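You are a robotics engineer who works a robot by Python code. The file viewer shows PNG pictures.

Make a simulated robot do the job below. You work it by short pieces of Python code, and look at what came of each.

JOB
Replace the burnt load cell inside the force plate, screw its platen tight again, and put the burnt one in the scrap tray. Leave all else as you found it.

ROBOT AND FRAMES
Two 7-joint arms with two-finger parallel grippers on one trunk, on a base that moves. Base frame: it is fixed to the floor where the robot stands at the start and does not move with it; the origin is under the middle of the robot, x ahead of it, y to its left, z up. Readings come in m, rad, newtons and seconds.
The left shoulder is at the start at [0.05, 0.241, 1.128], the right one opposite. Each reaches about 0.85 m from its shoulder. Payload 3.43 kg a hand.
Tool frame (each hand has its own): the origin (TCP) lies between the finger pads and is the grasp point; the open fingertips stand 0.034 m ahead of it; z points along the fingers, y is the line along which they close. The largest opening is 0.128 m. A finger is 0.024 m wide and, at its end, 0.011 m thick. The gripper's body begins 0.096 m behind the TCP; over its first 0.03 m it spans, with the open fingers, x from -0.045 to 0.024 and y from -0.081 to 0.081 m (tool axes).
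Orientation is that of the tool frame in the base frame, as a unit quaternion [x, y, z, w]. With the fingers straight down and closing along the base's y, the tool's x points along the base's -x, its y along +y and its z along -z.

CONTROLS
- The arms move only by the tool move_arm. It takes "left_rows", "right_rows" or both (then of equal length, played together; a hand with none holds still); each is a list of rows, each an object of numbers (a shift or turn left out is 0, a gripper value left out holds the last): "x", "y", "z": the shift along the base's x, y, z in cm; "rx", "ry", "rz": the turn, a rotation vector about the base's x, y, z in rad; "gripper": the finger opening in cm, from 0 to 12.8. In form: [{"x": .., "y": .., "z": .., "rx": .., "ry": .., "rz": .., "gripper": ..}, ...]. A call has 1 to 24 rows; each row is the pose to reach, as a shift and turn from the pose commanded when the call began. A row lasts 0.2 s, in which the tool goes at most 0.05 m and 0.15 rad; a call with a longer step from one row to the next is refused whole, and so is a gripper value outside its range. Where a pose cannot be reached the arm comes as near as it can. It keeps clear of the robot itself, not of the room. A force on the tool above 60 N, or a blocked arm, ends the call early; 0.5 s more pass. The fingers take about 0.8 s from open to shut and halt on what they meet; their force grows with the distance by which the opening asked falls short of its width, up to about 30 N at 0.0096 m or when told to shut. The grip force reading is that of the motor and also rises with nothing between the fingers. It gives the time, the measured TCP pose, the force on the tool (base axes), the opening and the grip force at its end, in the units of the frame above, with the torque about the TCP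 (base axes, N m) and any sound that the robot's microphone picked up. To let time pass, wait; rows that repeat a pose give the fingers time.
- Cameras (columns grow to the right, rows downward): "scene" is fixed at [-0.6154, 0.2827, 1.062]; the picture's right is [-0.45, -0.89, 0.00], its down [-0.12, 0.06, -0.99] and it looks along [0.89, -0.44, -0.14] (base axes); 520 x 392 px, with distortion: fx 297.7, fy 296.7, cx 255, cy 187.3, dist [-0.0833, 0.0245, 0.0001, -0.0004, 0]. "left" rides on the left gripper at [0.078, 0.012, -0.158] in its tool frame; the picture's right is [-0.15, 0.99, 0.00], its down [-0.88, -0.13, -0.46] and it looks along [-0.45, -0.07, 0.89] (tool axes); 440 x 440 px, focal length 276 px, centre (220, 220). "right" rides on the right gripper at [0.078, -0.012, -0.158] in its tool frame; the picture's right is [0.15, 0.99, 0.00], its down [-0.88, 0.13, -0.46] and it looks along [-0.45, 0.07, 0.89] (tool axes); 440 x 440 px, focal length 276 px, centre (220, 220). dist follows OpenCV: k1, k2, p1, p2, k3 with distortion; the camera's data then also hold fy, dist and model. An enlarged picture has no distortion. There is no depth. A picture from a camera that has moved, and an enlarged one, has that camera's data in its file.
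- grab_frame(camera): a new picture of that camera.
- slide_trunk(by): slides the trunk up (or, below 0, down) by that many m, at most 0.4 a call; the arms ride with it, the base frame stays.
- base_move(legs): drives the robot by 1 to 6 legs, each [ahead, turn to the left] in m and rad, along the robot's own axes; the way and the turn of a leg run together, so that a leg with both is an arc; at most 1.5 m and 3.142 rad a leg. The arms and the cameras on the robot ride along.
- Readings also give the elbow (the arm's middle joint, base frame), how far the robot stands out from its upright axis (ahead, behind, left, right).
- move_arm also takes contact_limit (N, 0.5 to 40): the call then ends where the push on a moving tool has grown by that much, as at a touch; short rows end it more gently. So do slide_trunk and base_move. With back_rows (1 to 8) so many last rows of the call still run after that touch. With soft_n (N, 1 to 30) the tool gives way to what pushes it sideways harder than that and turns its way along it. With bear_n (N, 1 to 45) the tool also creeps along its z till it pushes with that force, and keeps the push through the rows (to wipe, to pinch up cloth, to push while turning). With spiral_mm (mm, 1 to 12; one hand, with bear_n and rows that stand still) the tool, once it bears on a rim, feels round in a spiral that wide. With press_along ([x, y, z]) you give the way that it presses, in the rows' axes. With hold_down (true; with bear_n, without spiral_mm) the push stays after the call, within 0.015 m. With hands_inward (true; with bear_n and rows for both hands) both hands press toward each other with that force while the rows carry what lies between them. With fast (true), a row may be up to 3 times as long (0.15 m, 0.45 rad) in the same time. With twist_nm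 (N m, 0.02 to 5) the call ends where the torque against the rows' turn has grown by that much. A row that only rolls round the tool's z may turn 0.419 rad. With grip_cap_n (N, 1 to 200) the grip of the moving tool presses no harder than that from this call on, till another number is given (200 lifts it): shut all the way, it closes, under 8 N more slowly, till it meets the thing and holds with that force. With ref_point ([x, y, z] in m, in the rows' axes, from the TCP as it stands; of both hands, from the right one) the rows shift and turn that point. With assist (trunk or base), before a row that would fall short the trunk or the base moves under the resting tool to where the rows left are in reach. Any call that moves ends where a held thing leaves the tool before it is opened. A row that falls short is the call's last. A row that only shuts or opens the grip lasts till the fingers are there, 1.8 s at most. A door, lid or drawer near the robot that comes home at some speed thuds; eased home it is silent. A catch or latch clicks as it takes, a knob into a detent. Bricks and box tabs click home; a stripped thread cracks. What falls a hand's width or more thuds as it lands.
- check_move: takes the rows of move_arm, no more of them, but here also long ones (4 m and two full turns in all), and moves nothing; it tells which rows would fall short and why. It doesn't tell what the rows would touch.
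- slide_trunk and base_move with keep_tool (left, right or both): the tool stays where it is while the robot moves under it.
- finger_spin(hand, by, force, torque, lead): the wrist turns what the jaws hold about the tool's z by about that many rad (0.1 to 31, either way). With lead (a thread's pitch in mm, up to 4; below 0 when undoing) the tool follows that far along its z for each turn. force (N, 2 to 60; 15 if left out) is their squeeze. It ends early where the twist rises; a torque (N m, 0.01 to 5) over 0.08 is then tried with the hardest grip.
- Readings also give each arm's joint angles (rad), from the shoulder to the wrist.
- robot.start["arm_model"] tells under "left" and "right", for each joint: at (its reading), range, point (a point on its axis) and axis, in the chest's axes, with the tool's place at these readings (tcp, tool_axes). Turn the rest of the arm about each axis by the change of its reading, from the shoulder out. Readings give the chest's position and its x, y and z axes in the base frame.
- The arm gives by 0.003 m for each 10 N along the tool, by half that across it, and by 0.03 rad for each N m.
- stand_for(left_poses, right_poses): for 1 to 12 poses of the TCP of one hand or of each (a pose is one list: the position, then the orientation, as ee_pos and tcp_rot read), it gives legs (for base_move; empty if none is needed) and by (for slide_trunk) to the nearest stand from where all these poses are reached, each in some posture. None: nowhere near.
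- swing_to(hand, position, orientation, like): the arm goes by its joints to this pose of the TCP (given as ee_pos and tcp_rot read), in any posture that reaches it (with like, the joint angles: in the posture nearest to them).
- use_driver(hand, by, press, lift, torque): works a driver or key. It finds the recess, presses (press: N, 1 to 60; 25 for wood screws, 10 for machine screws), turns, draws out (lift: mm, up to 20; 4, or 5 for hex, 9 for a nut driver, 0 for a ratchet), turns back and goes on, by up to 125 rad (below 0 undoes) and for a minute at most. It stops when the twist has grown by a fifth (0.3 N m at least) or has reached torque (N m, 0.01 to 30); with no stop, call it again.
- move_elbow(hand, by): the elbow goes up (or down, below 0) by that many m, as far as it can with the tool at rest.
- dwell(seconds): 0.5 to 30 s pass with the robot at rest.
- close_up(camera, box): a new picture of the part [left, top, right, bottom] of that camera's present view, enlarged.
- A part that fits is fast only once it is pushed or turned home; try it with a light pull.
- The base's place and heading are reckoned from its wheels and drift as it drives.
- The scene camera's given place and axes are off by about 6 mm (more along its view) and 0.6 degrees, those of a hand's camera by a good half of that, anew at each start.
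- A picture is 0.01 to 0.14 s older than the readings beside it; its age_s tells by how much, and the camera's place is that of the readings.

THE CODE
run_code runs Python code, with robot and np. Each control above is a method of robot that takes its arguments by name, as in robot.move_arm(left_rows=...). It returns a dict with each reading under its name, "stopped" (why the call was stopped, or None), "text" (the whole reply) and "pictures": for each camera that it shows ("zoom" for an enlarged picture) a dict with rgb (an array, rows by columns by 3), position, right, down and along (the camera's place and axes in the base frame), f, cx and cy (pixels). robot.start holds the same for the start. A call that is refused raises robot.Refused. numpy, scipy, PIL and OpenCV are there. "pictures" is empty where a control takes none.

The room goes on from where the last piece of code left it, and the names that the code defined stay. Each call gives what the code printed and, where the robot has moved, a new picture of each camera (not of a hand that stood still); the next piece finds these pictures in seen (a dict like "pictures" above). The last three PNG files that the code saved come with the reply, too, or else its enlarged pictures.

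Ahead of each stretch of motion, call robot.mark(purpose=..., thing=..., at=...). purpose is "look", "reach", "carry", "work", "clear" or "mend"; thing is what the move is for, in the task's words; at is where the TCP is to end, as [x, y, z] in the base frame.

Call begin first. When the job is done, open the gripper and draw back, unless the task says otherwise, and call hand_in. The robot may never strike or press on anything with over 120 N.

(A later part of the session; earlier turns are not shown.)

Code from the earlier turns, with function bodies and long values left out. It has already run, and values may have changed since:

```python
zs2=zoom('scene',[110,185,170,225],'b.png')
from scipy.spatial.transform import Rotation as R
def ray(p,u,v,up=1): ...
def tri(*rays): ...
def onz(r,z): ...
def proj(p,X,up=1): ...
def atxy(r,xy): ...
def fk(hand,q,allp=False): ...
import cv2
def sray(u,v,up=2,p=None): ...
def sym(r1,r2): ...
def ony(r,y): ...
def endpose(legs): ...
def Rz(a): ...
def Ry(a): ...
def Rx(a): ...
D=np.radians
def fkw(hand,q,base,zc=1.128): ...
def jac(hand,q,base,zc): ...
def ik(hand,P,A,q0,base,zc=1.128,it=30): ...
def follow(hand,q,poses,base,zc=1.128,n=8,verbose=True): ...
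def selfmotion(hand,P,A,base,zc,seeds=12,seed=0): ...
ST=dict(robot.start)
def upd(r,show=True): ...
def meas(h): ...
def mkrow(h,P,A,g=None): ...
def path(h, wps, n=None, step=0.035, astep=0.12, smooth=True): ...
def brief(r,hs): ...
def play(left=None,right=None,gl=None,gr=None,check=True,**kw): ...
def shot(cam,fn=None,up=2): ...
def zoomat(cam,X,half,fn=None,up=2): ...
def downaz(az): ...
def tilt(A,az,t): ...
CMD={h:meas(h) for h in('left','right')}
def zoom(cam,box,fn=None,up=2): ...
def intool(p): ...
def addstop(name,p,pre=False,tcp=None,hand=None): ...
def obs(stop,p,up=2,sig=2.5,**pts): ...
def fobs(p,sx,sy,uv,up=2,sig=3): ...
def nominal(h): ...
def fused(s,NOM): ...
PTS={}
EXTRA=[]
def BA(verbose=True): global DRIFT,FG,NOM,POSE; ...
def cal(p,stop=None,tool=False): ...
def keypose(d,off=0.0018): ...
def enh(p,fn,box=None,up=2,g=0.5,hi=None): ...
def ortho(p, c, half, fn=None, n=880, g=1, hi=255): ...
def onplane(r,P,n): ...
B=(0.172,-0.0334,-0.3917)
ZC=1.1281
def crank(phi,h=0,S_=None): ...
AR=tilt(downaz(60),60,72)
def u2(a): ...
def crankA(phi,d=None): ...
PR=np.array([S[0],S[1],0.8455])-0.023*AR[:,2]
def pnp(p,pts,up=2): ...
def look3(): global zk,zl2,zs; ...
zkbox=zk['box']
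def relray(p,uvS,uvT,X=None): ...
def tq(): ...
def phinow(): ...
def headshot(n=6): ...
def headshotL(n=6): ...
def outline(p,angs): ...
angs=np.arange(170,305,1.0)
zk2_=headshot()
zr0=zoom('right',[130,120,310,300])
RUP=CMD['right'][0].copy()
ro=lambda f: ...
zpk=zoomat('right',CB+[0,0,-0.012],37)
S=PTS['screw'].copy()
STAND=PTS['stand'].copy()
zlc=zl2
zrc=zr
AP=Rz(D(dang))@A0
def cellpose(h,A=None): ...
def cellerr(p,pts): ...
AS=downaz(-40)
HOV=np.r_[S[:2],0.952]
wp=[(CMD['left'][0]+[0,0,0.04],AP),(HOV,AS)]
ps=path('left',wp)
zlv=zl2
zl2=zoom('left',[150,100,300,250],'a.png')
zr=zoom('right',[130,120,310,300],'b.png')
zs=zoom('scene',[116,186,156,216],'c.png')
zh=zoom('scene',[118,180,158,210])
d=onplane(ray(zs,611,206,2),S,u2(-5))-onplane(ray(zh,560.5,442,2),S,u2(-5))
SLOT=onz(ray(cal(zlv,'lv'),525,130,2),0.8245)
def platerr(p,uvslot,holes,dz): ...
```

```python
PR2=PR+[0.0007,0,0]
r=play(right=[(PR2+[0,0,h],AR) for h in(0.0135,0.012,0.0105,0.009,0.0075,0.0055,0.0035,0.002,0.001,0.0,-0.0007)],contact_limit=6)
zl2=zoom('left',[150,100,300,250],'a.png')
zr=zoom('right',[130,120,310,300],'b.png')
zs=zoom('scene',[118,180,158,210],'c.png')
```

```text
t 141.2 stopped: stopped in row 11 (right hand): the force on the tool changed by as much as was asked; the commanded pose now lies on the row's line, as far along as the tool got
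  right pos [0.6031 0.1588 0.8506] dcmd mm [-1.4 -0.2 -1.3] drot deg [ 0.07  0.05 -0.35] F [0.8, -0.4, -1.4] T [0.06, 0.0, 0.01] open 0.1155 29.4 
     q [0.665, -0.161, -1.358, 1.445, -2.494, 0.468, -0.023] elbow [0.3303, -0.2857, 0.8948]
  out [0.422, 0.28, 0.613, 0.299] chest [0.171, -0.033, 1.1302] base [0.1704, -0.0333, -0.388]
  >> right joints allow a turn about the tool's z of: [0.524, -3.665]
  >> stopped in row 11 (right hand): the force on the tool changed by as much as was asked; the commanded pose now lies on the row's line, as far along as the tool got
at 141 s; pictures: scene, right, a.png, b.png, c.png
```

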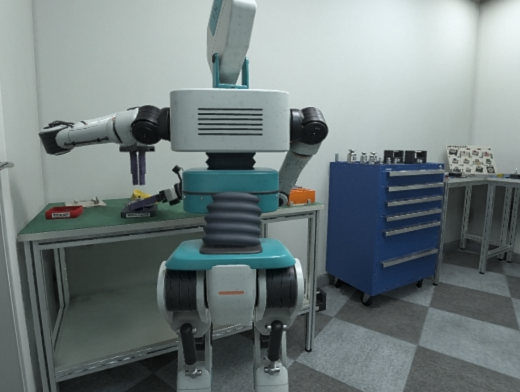

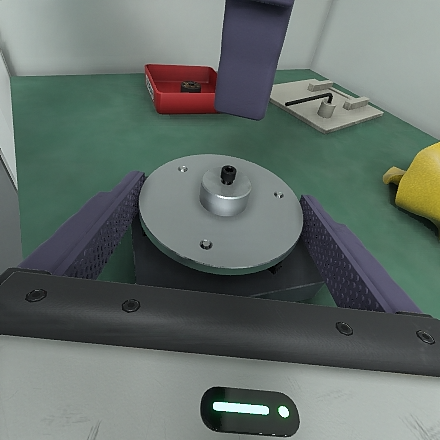

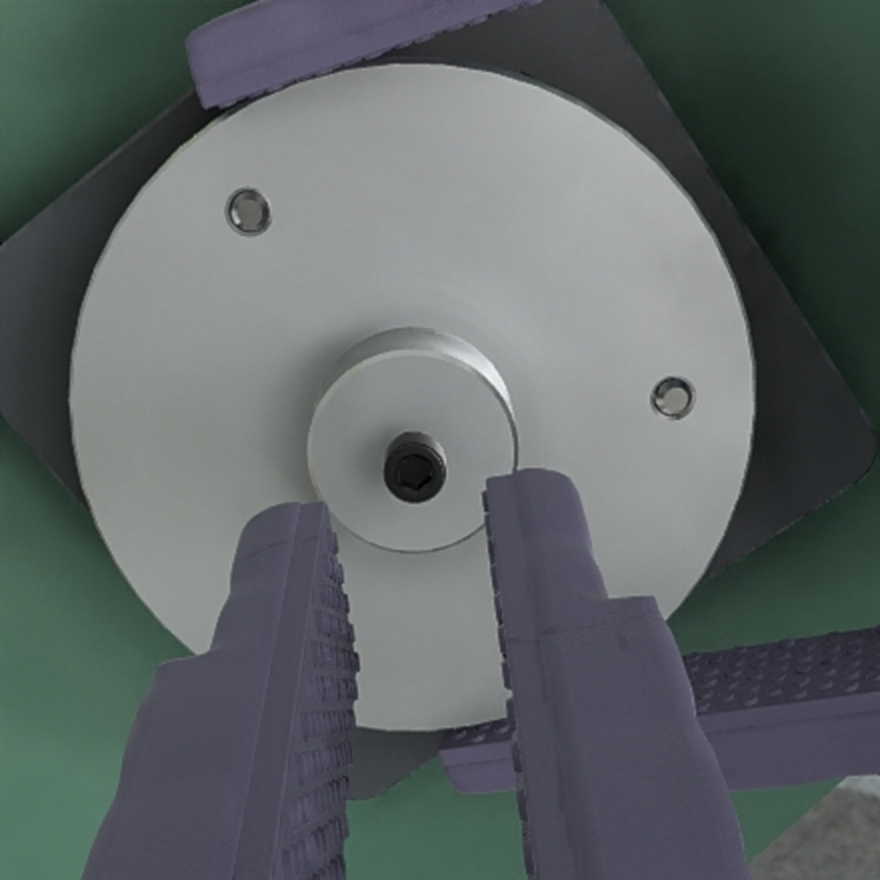

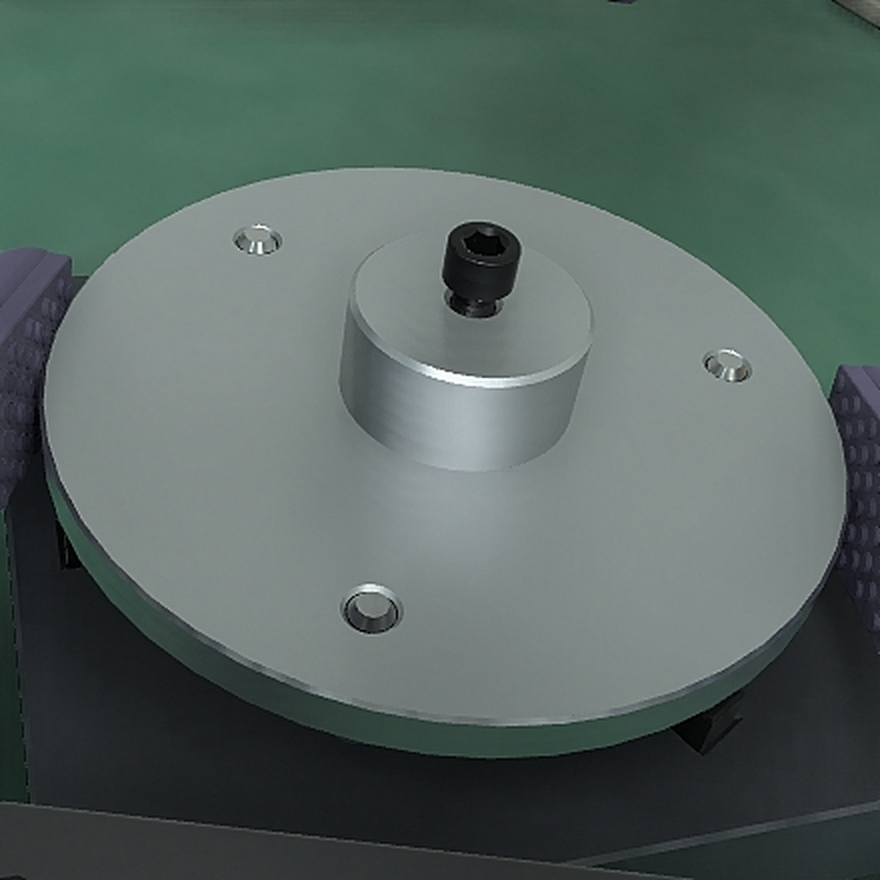

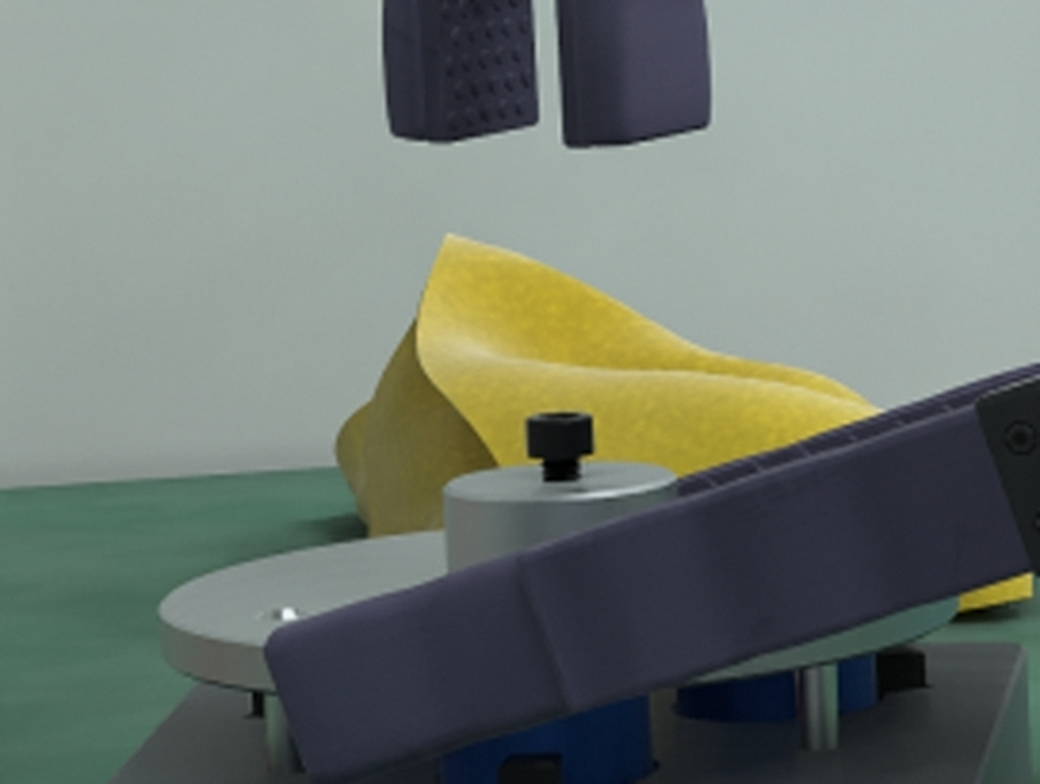

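```python
P,A=pnp(zl2,[(PTS['pinB'],(248,212)),(PTS['pinR'],(674,400))]); print((P-CMD['left'][0])*1e3)
CMD['left']=(CMD['left'][0]+0.6*(P-CMD['left'][0]),AS)
PS=np.r_[S[:2],0.9040]
robot.mark(purpose='reach',thing='platen screw',at=[float(v) for v in PS])
r=play(left=[(PS+[0,0,h],AS) for h in(0.038,0.02,0.007,0.002,0)],gl=1.6,right=[(CMD['right'][0]+[0,0,-0.0012],CMD['right'][1])])
zl2=zoom('left',[150,110,300,260],'a.png')
zs=zoom('scene',[118,180,158,210],'c.png')
```

```text
[-0.2771 -0.8577  0.6782]
t 142.6 stopped: None
  left pos [0.6129 0.1753 0.9038] dcmd mm [-1.8 -2.7 -0.2] drot deg [-0.37 -0.35  0.01] F [1.1, 0.4, 0.0] T [0.02, 0.04, 0.02] open 0.0161 0.0 
     q [0.548, 1.433, -0.452, 2.234, -1.604, 1.712, 0.421] elbow [0.4653, 0.4368, 1.0948]
  right pos [0.6031 0.1588 0.8506] dcmd mm [0.  0.  1.2] drot deg [ 0.11 -0.01  0.1 ] F [0.4, -0.3, 2.4] T [0.03, -0.02, 0.02] open 0.1155 29.5 
     q [0.665, -0.161, -1.358, 1.445, -2.494, 0.466, -0.024] elbow [0.3303, -0.2857, 0.8948]
  out [0.422, 0.28, 0.614, 0.299] chest [0.1709, -0.0331, 1.1303] base [0.1704, -0.0333, -0.388]
  >> left joints allow a turn about the tool's z of: [3.316, -2.618]
  >> right joints allow a turn about the tool's z of: [0.524, -3.665]
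at 143 s; pictures: scene, left, a.png, c.png
```

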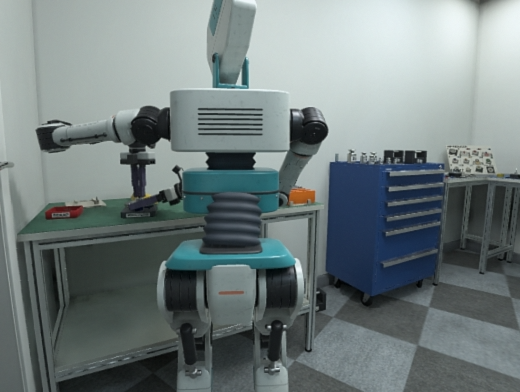

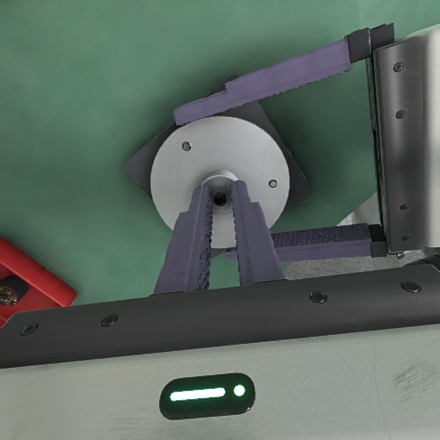

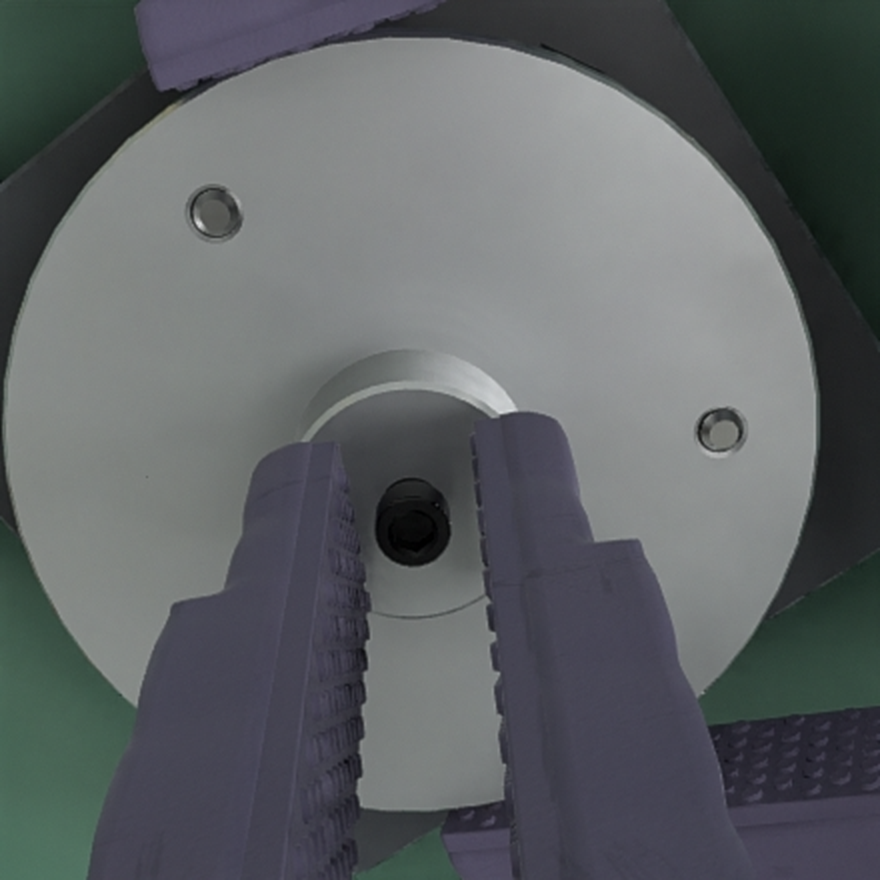

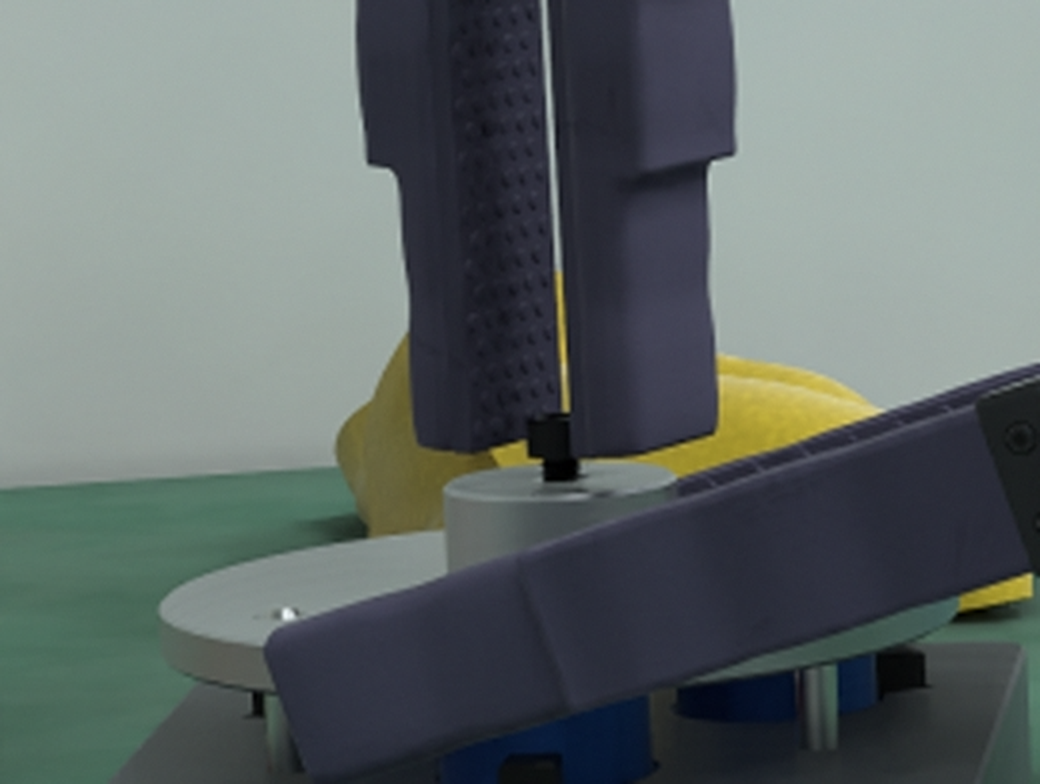

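```python
P,A=pnp(zl2,[(PTS['pinB'],(214,214)),(PTS['pinR'],(723,433))]); print((P-CMD['left'][0])*1e3)
CMD['left']=(CMD['left'][0]+0.6*(P-CMD['left'][0]),R.from_rotvec(D([-0.2,-0.2,0])).as_matrix()@AS)
r=play(left=[(PS,AS)],gl=1.3)
robot.mark(purpose='work',thing='platen screw (spin in)',at=[float(v) for v in PS-[0,0,0.004]])
r=upd(robot.finger_spin(hand='left',by=28,force=18,lead=1.0),False); brief(r,['left','right'])
zs=zoom('scene',[118,180,158,210],'c.png')
zl2=zoom('left',[150,110,300,260],'a.png')
zk=zoom('right',zkbox); enh(zk,'b.png',hi=150,g=0.7);
```

```text
[-0.6227 -0.9306  0.2937]
t 143.3 stopped: None
  left pos [0.6148 0.1769 0.9045] dcmd mm [ 0.1 -1.1  0.5] drot deg [-0.37 -0.35  0.01] F [1.5, 0.2, 0.5] T [-0.01, 0.01, 0.0] open 0.0126 0.0 
     q [0.546, 1.436, -0.45, 2.232, -1.604, 1.709, 0.417] elbow [0.4667, 0.4394, 1.0959]
  out [0.422, 0.28, 0.614, 0.299] chest [0.1709, -0.0331, 1.1303] base [0.1704, -0.0333, -0.388]
  >> left joints allow a turn about the tool's z of: [3.316, -2.618]
t 210.3 stopped: it turns too hard, or the strokes slip, at about 0.23 N m
  left pos [0.6129 0.1767 0.9028] dcmd mm [-1.8 -1.3 -1.2] drot deg [ -0.9   -0.78 -33.58] F [-0.1, 0.5, 0.2] T [0.03, -0.03, -0.01] open 0.0156 0.0 
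     q [0.497, 1.454, -0.415, 2.236, -1.599, 1.679, -0.176] elbow [0.4595, 0.4395, 1.0997]
  right pos [0.603  0.1588 0.8502] dcmd mm [-0.1  0.   0.8] drot deg [ 0.11 -0.01  0.1 ] F [0.9, -0.1, 1.9] T [0.09, 0.0, 0.02] open 0.1155 30.1 
     q [0.665, -0.159, -1.36, 1.445, -2.494, 0.466, -0.024] elbow [0.3259, -0.2858, 0.8929]
  out [0.4, 0.28, 0.614, 0.299] chest [0.1708, -0.033, 1.1303] base [0.1704, -0.0333, -0.388]
  >> left_mean force: [0.25, 0.19, -0.34]
  >> right_mean force: [-0.11, 0.08, 2.4]
  >> fingers rolled: 26.302
  >> strokes: 12
  >> stopped: it turns too hard, or the strokes slip, at about 0.23 N m
at 210 s; pictures: scene, left, c.png, a.png, b.png
```

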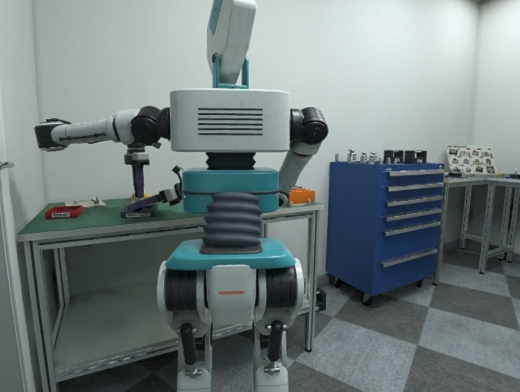

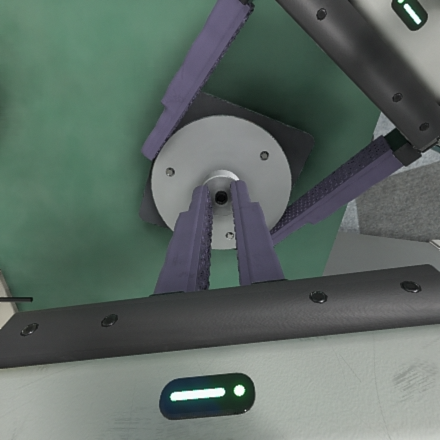

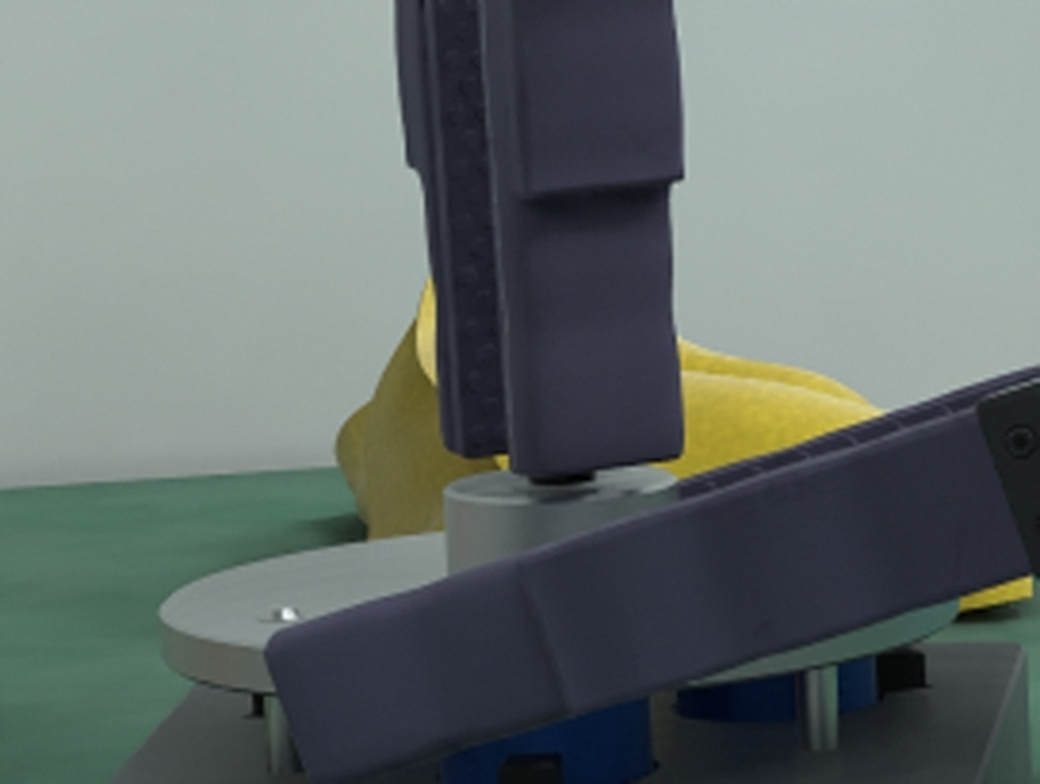

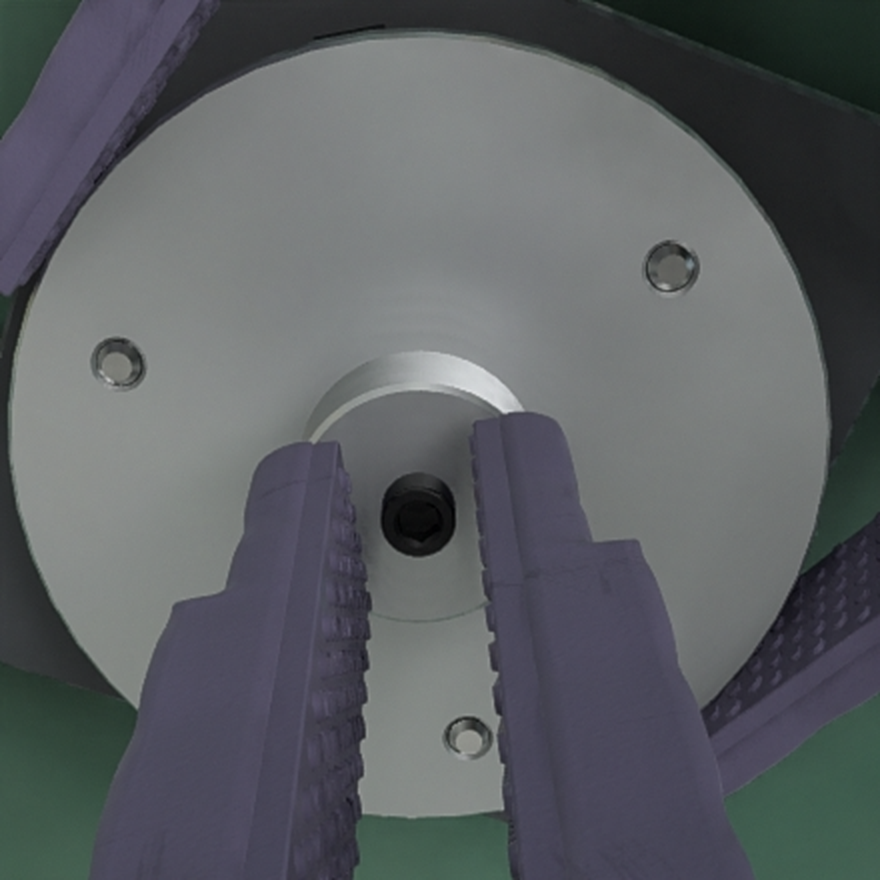

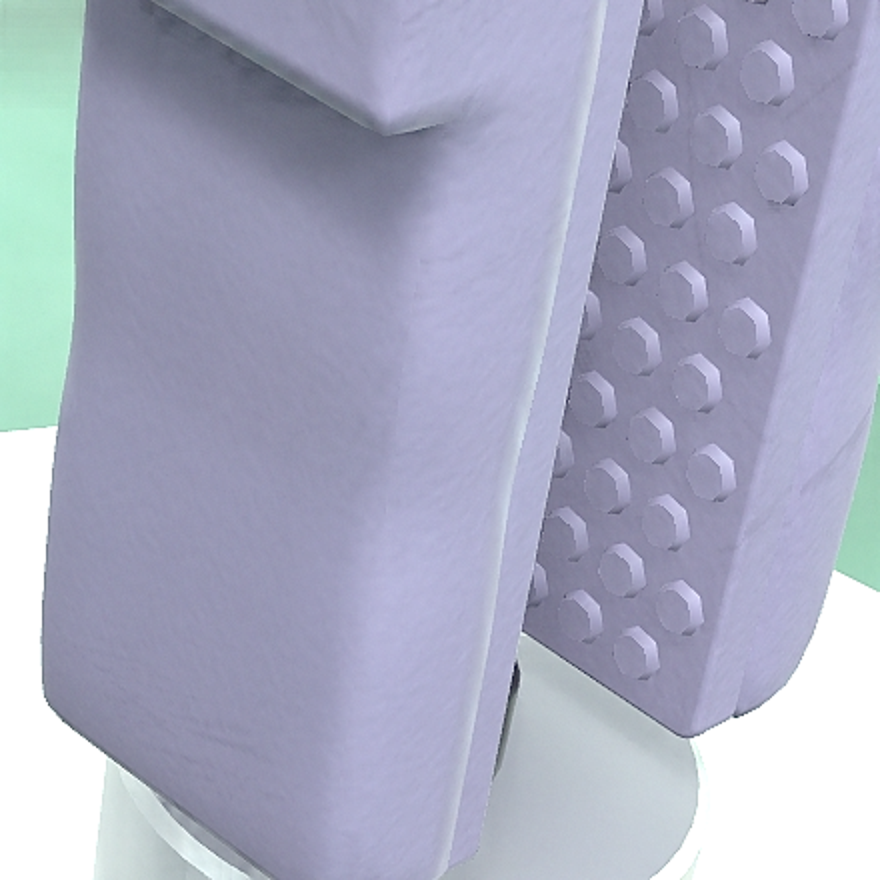

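```python
P,A=pnp(zl2,[(PTS['pinB'],(117,365)),(PTS['pinR'],(672,269)),(PTS['pinL'],(468,742))]); CMD['left']=(P,R.from_matrix([A,downaz(-73.6)]).mean().as_matrix())
c=cal(zlc,'lc'); r1=ray(c,478,700,2); r2=ray(c,394,875,2); n=np.cross(r1[1],r2[1]); n/=np.linalg.norm(n)
cr=cal(zrc,'rb'); e1=onplane(ray(cr,30,519,2),r1[0],n); e2=onplane(ray(cr,380,452,2),r1[0],n)
Ld=(e2-e1)/np.linalg.norm(e2-e1); kaz=np.degrees(np.arctan2(Ld[1],Ld[0])); kel=np.degrees(np.arcsin(Ld[2])); print(e1,e2,kaz,kel)
KB=e1+0.0925*Ld; print('bend',KB,KB-STAND)
AG=tilt(downaz(kaz),kaz,kel); PG=KB-0.050*Ld-0.0255*AG[:,2]
wp=[(CMD['left'][0]+[0,0,0.025],CMD['left'][1]),(PG+[-0.02,-0.015,0.055],AG),(PG+[0,0,0.02],AG)]
q=follow('left',ST['left_joint angles'],[('w',*w) for w in wp]+[('g',PG,AG)],B,ZC)
assert 0<kel<10 and abs(kaz-6)<5
robot.mark(purpose='reach',thing='hex key',at=[float(v) for v in PG])
r=play(left=path('left',wp))
zl2=zoom('left',[150,90,310,250],'a.png')
zs=zoom('scene',[118,180,158,210],'c.png')
zk=zoom('right',zkbox); enh(zk,'b.png',hi=150,g=0.7); h3=headshot()
zr=zoomat('right',STAND+[-0.035,0,0.015],45)
```

```text
[0.8008 0.337  0.834 ] [0.8734 0.3416 0.8397] 3.6742290918885017 4.472765792017324
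bend [0.8928 0.3429 0.8412] [-0.0005 -0.0004  0.0138]
w q [ 0.58  1.41 -0.38  2.23 -1.55  1.8  -0.16] elbow [0.469 0.435 1.092] maxy 0.439 err 0.0 0.0
w q [ 0.89  1.15 -0.46  1.26 -2.02  1.85  0.33] elbow [0.524 0.384 1.057] maxy 0.438 err 0.0 0.0
w q [ 0.9   1.1  -0.49  1.11 -2.07  1.76  0.24] elbow [0.532 0.373 1.049] maxy 0.383 err 0.0001 0.0001
g q [ 0.85  1.09 -0.49  1.11 -2.06  1.71  0.24] elbow [0.529 0.373 1.042] maxy 0.373 err 0.0 0.0
t 213.8 stopped: None
  left pos [0.8404 0.3401 0.8826] dcmd mm [-0.7  0.6 -0.1] drot deg [ 0.32 -0.45  0.12] F [-0.1, 0.2, -0.4] T [0.06, 0.0, 0.0] open 0.0156 0.1 
     q [0.89, 1.112, -0.503, 1.126, -2.056, 1.74, 0.253] elbow [0.5287, 0.375, 1.0512]
  out [0.559, 0.28, 0.665, 0.299] chest [0.1709, -0.0331, 1.1303] base [0.1704, -0.0333, -0.388]
  >> left joints allow a turn about the tool's z of: [3.316, -2.967]
at 214 s; pictures: scene, left, a.png, c.png, b.png
```

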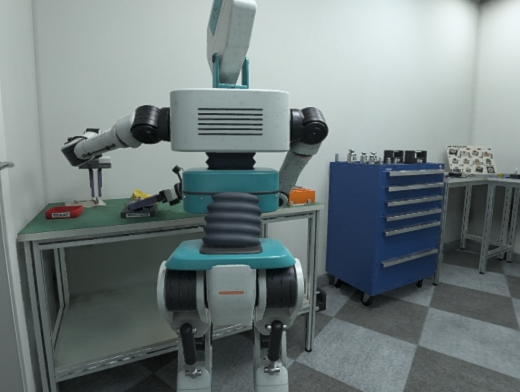

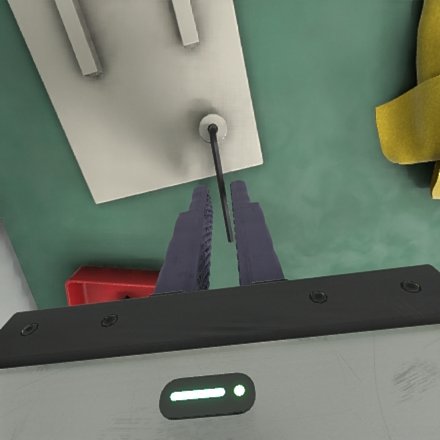

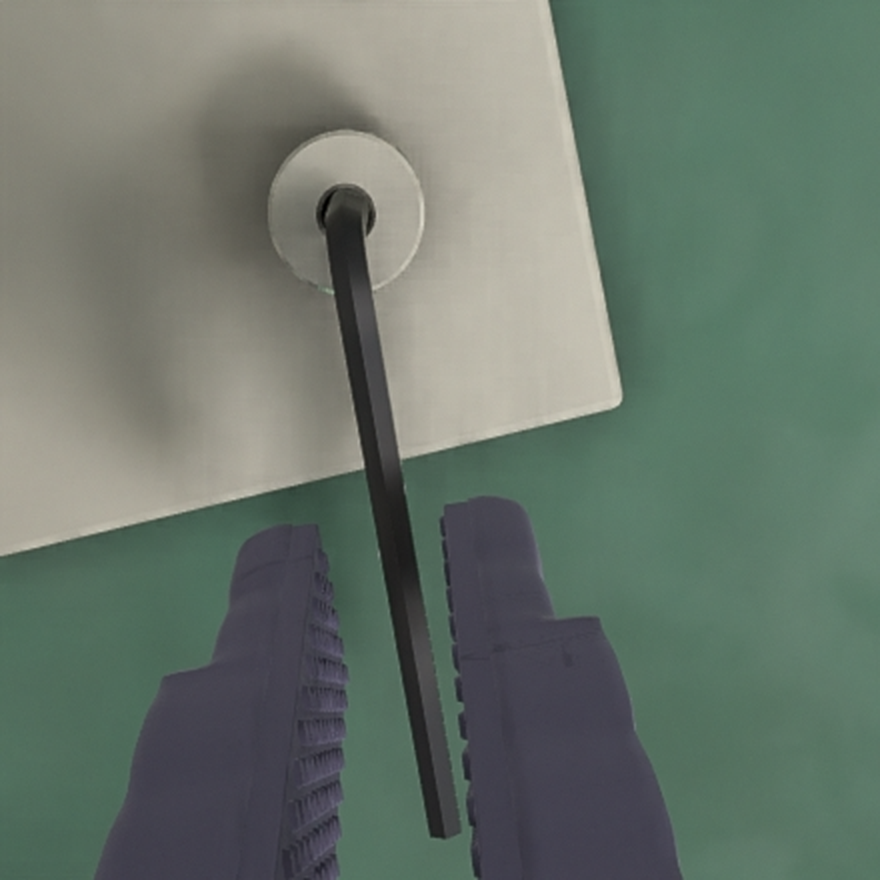

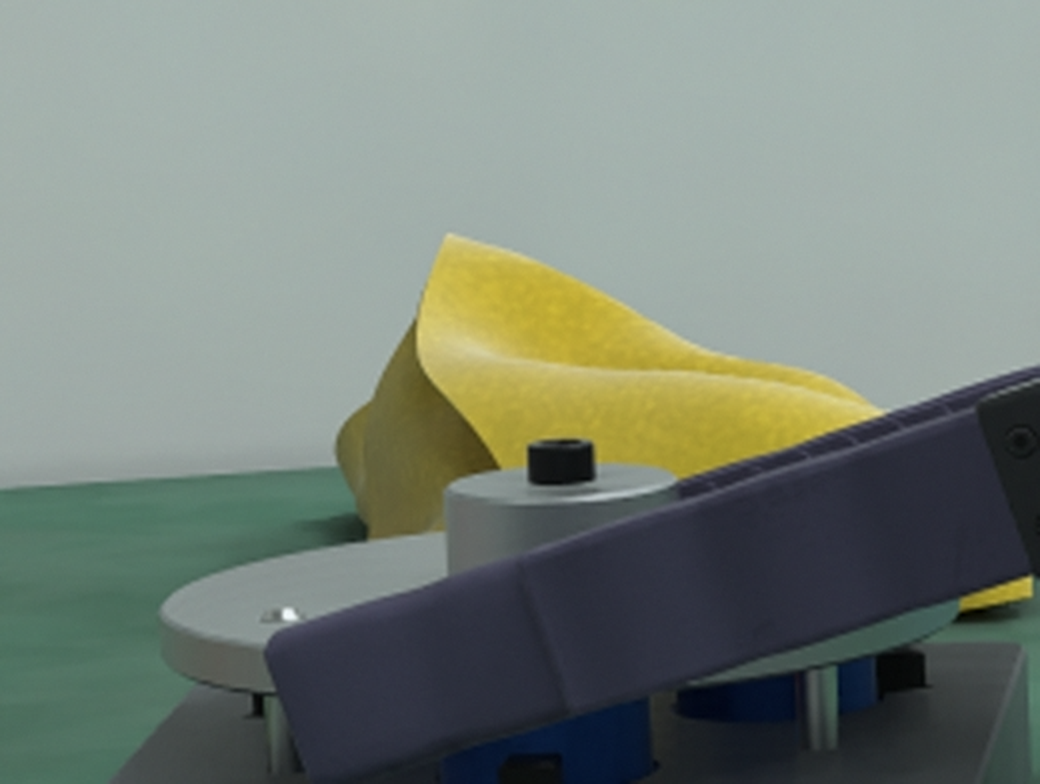

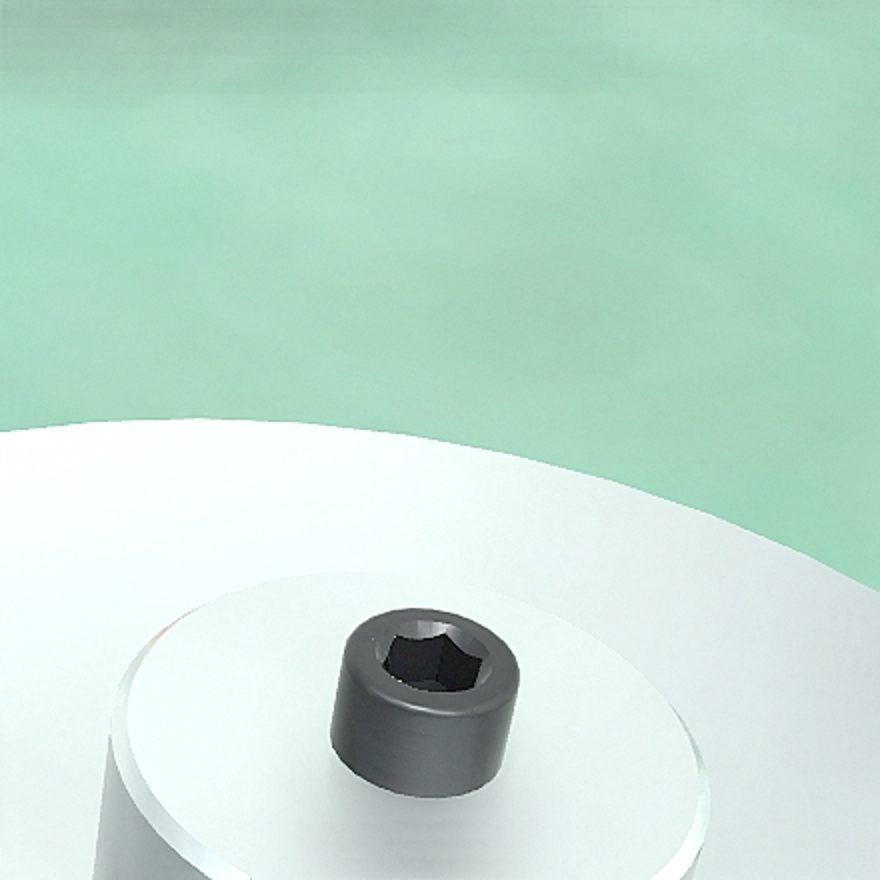

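```python
zn=zoom('scene',[110,185,170,225])
def shift(a,b,box):
    f=lambda p:cv2.cvtColor(p['rgb'].astype(np.uint8),cv2.COLOR_RGB2GRAY).astype(np.float32)
    A_=f(a)[box[1]:box[3],box[0]:box[2]]; W=np.array([[1,0,box[0]],[0,1,box[1]]],np.float32)
    cc,W=cv2.findTransformECC(A_,f(b),W,cv2.MOTION_TRANSLATION,(3,100,1e-6)); return (W[:,2]-box[:2])/a['f']*1.17e3,cc
print('head',shift(zs2,zn,[240,120,275,145]),'label',shift(zs2,zn,[150,270,340,300]),'rim',shift(zs2,zn,[118,168,150,200]))
c=cal(h3); o,d=ray(c,227,150); c['position']=S-d*((S-o)@d); ortho(c,S,0.007,'c.png',hi=110,g=0.8)
def phase(p):
    o=outline(p,angs); o-=np.polyval(np.polyfit(angs,o,4),angs); z=(o*np.exp(1j*D(angs)*24)).mean()*2; return round(abs(z)*1e6,1),round(np.degrees(np.angle(z))/24%15,1)
print(phase(h3),phase(zk2_))
ct=cal(zl2,tool=True); zt=0.0255+0.020
for uv in((347,250),(395,540),(445,832)): print(onz(ray(ct,*uv,2),zt))
P,A=pnp(zl2,[(STAND,(346,211))]); print((P-CMD['left'][0])*1e3,np.degrees(R.from_matrix(A@AG.T).as_rotvec()))
enh(zr,'b.png',g=1);
```

```text
head (array([0.0614, 0.2731]), 0.9948853447530337) label (array([0.035 , 0.0079]), 0.9770314485207422) rim (array([0.1622, 0.002 ]), 0.994733302403639)
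(np.float64(9.6), np.float64(2.9)) (np.float64(14.2), np.float64(9.8))
[0.0447 0.0006 0.0455]
[0.0036 0.0009 0.0455]
[-0.0461  0.0016  0.0455]
[-0.2299  0.61   -0.2078] [ 0.2515 -0.5001  0.1455]
at 214 s; pictures: c.png, b.png
```

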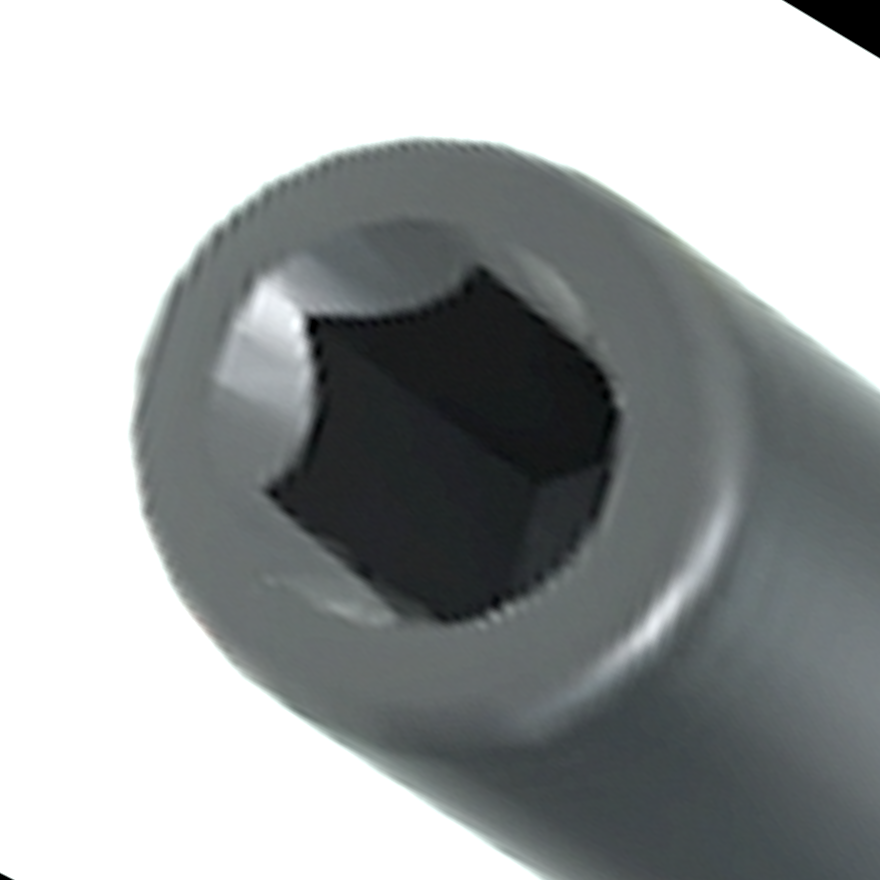

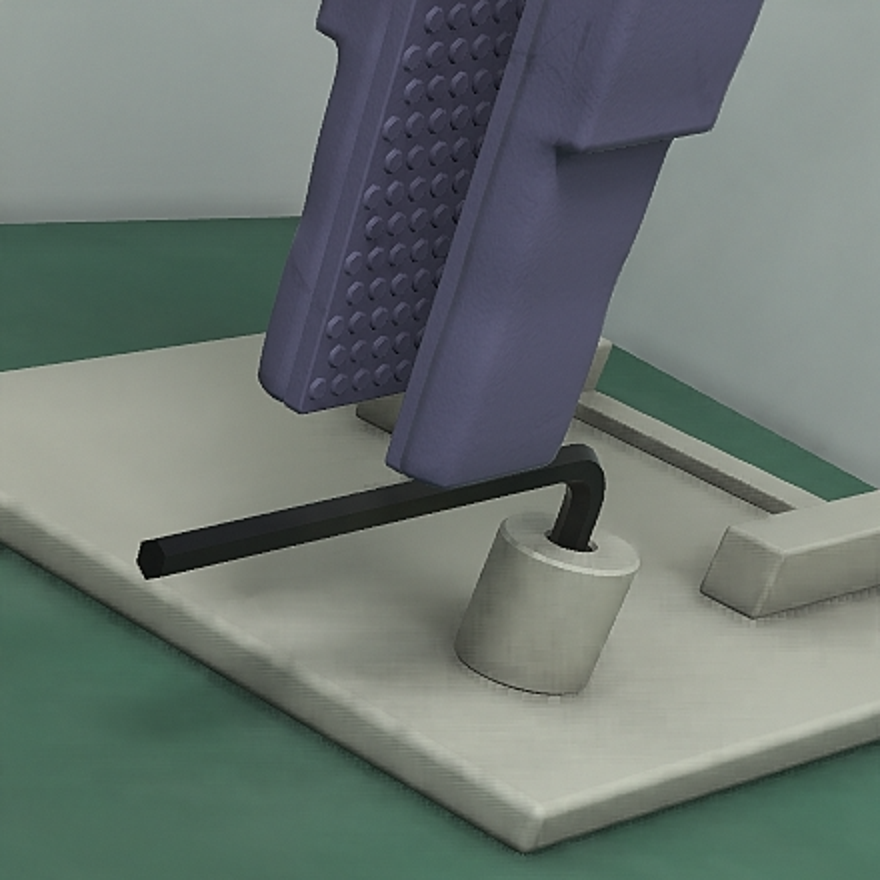

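```python
PG2=PG+0.0006*AG[:,1]
CMD['left']=(CMD['left'][0],R.from_rotvec(D([0.15,-0.3,0])).as_matrix()@AG)
r=play(left=[(PG2+[0,0,h],AG) for h in(0.013,0.004,0)])
r=play(left=[(PG2,AG)],gl=0)
zl2=zoom('left',[150,90,310,250],'a.png'); zg=zl2
robot.mark(purpose='carry',thing='hex key to the platen screw',at=[0.60,0.225,0.925])
AV=downaz(kaz); TIP=np.array([0.050,0,0.0255+0.0335])
tp=PG2+AG@TIP; print(tp-STAND)
Am=R.from_matrix([AG,AV]).mean().as_matrix()
r=play(left=[(np.r_[tp[:2]+(STAND-tp)[:2]*f,tp[2]+h]-A_@TIP,A_) for h,f,A_ in((0.003,0.5,Am),(0.009,1,AV),(0.018,1,AV),(0.028,1,AV))],contact_limit=5)
zl3=zoom('left',[150,90,310,250],'c.png')
zr=zoomat('right',STAND+[-0.035,0,0.025],45,'b.png')
```

```text
t 214.6 stopped: None
  left pos [0.8408 0.3391 0.8631] dcmd mm [-0.3  0.2  0.4] drot deg [-0.03 -0.34  0.22] F [0.7, -0.6, -0.1] T [0.02, -0.02, -0.02] open 0.0156 0.2 
     q [0.853, 1.103, -0.504, 1.112, -2.047, 1.696, 0.25] elbow [0.53, 0.3745, 1.0474]
  out [0.559, 0.28, 0.665, 0.299] chest [0.1708, -0.033, 1.1303] base [0.1704, -0.0333, -0.388]
  >> left joints allow a turn about the tool's z of: [3.316, -2.967]
t 215.4 stopped: None
  left pos [0.8407 0.3393 0.8633] dcmd mm [-0.4  0.4  0.6] drot deg [-0.14 -0.46  0.22] F [1.0, 1.1, 0.6] T [0.01, 0.0, 0.02] open 0.0036 30.3 
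     q [0.852, 1.105, -0.503, 1.114, -2.047, 1.696, 0.251] elbow [0.5282, 0.3751, 1.0443]
  out [0.559, 0.28, 0.665, 0.299] chest [0.1709, -0.033, 1.1303] base [0.1704, -0.0333, -0.388]
  >> left_mean force: [-0.28, 0.22, -0.02]
  >> right_mean force: [-0.12, -0.05, 2.51]
  >> left joints allow a turn about the tool's z of: [3.316, -2.967]
[ 0.0021 -0.0008 -0.0196]
t 217.2 stopped: None
  left pos [0.8424 0.3394 0.8962] dcmd mm [-1.  -0.6  1.4] drot deg [ 0.02 -0.57  0.11] F [0.7, 0.2, -0.2] T [-0.02, -0.01, -0.02] open 0.0036 30.1 
     q [1.035, 1.045, -0.559, 0.979, -2.107, 1.833, 0.183] elbow [0.5482, 0.3558, 1.0604]
  out [0.573, 0.28, 0.67, 0.299] chest [0.1709, -0.0331, 1.1303] base [0.1704, -0.0333, -0.388]
  >> left joints allow a turn about the tool's z of: [3.142, -2.967]
at 217 s; pictures: scene, left, a.png, c.png, b.png
```

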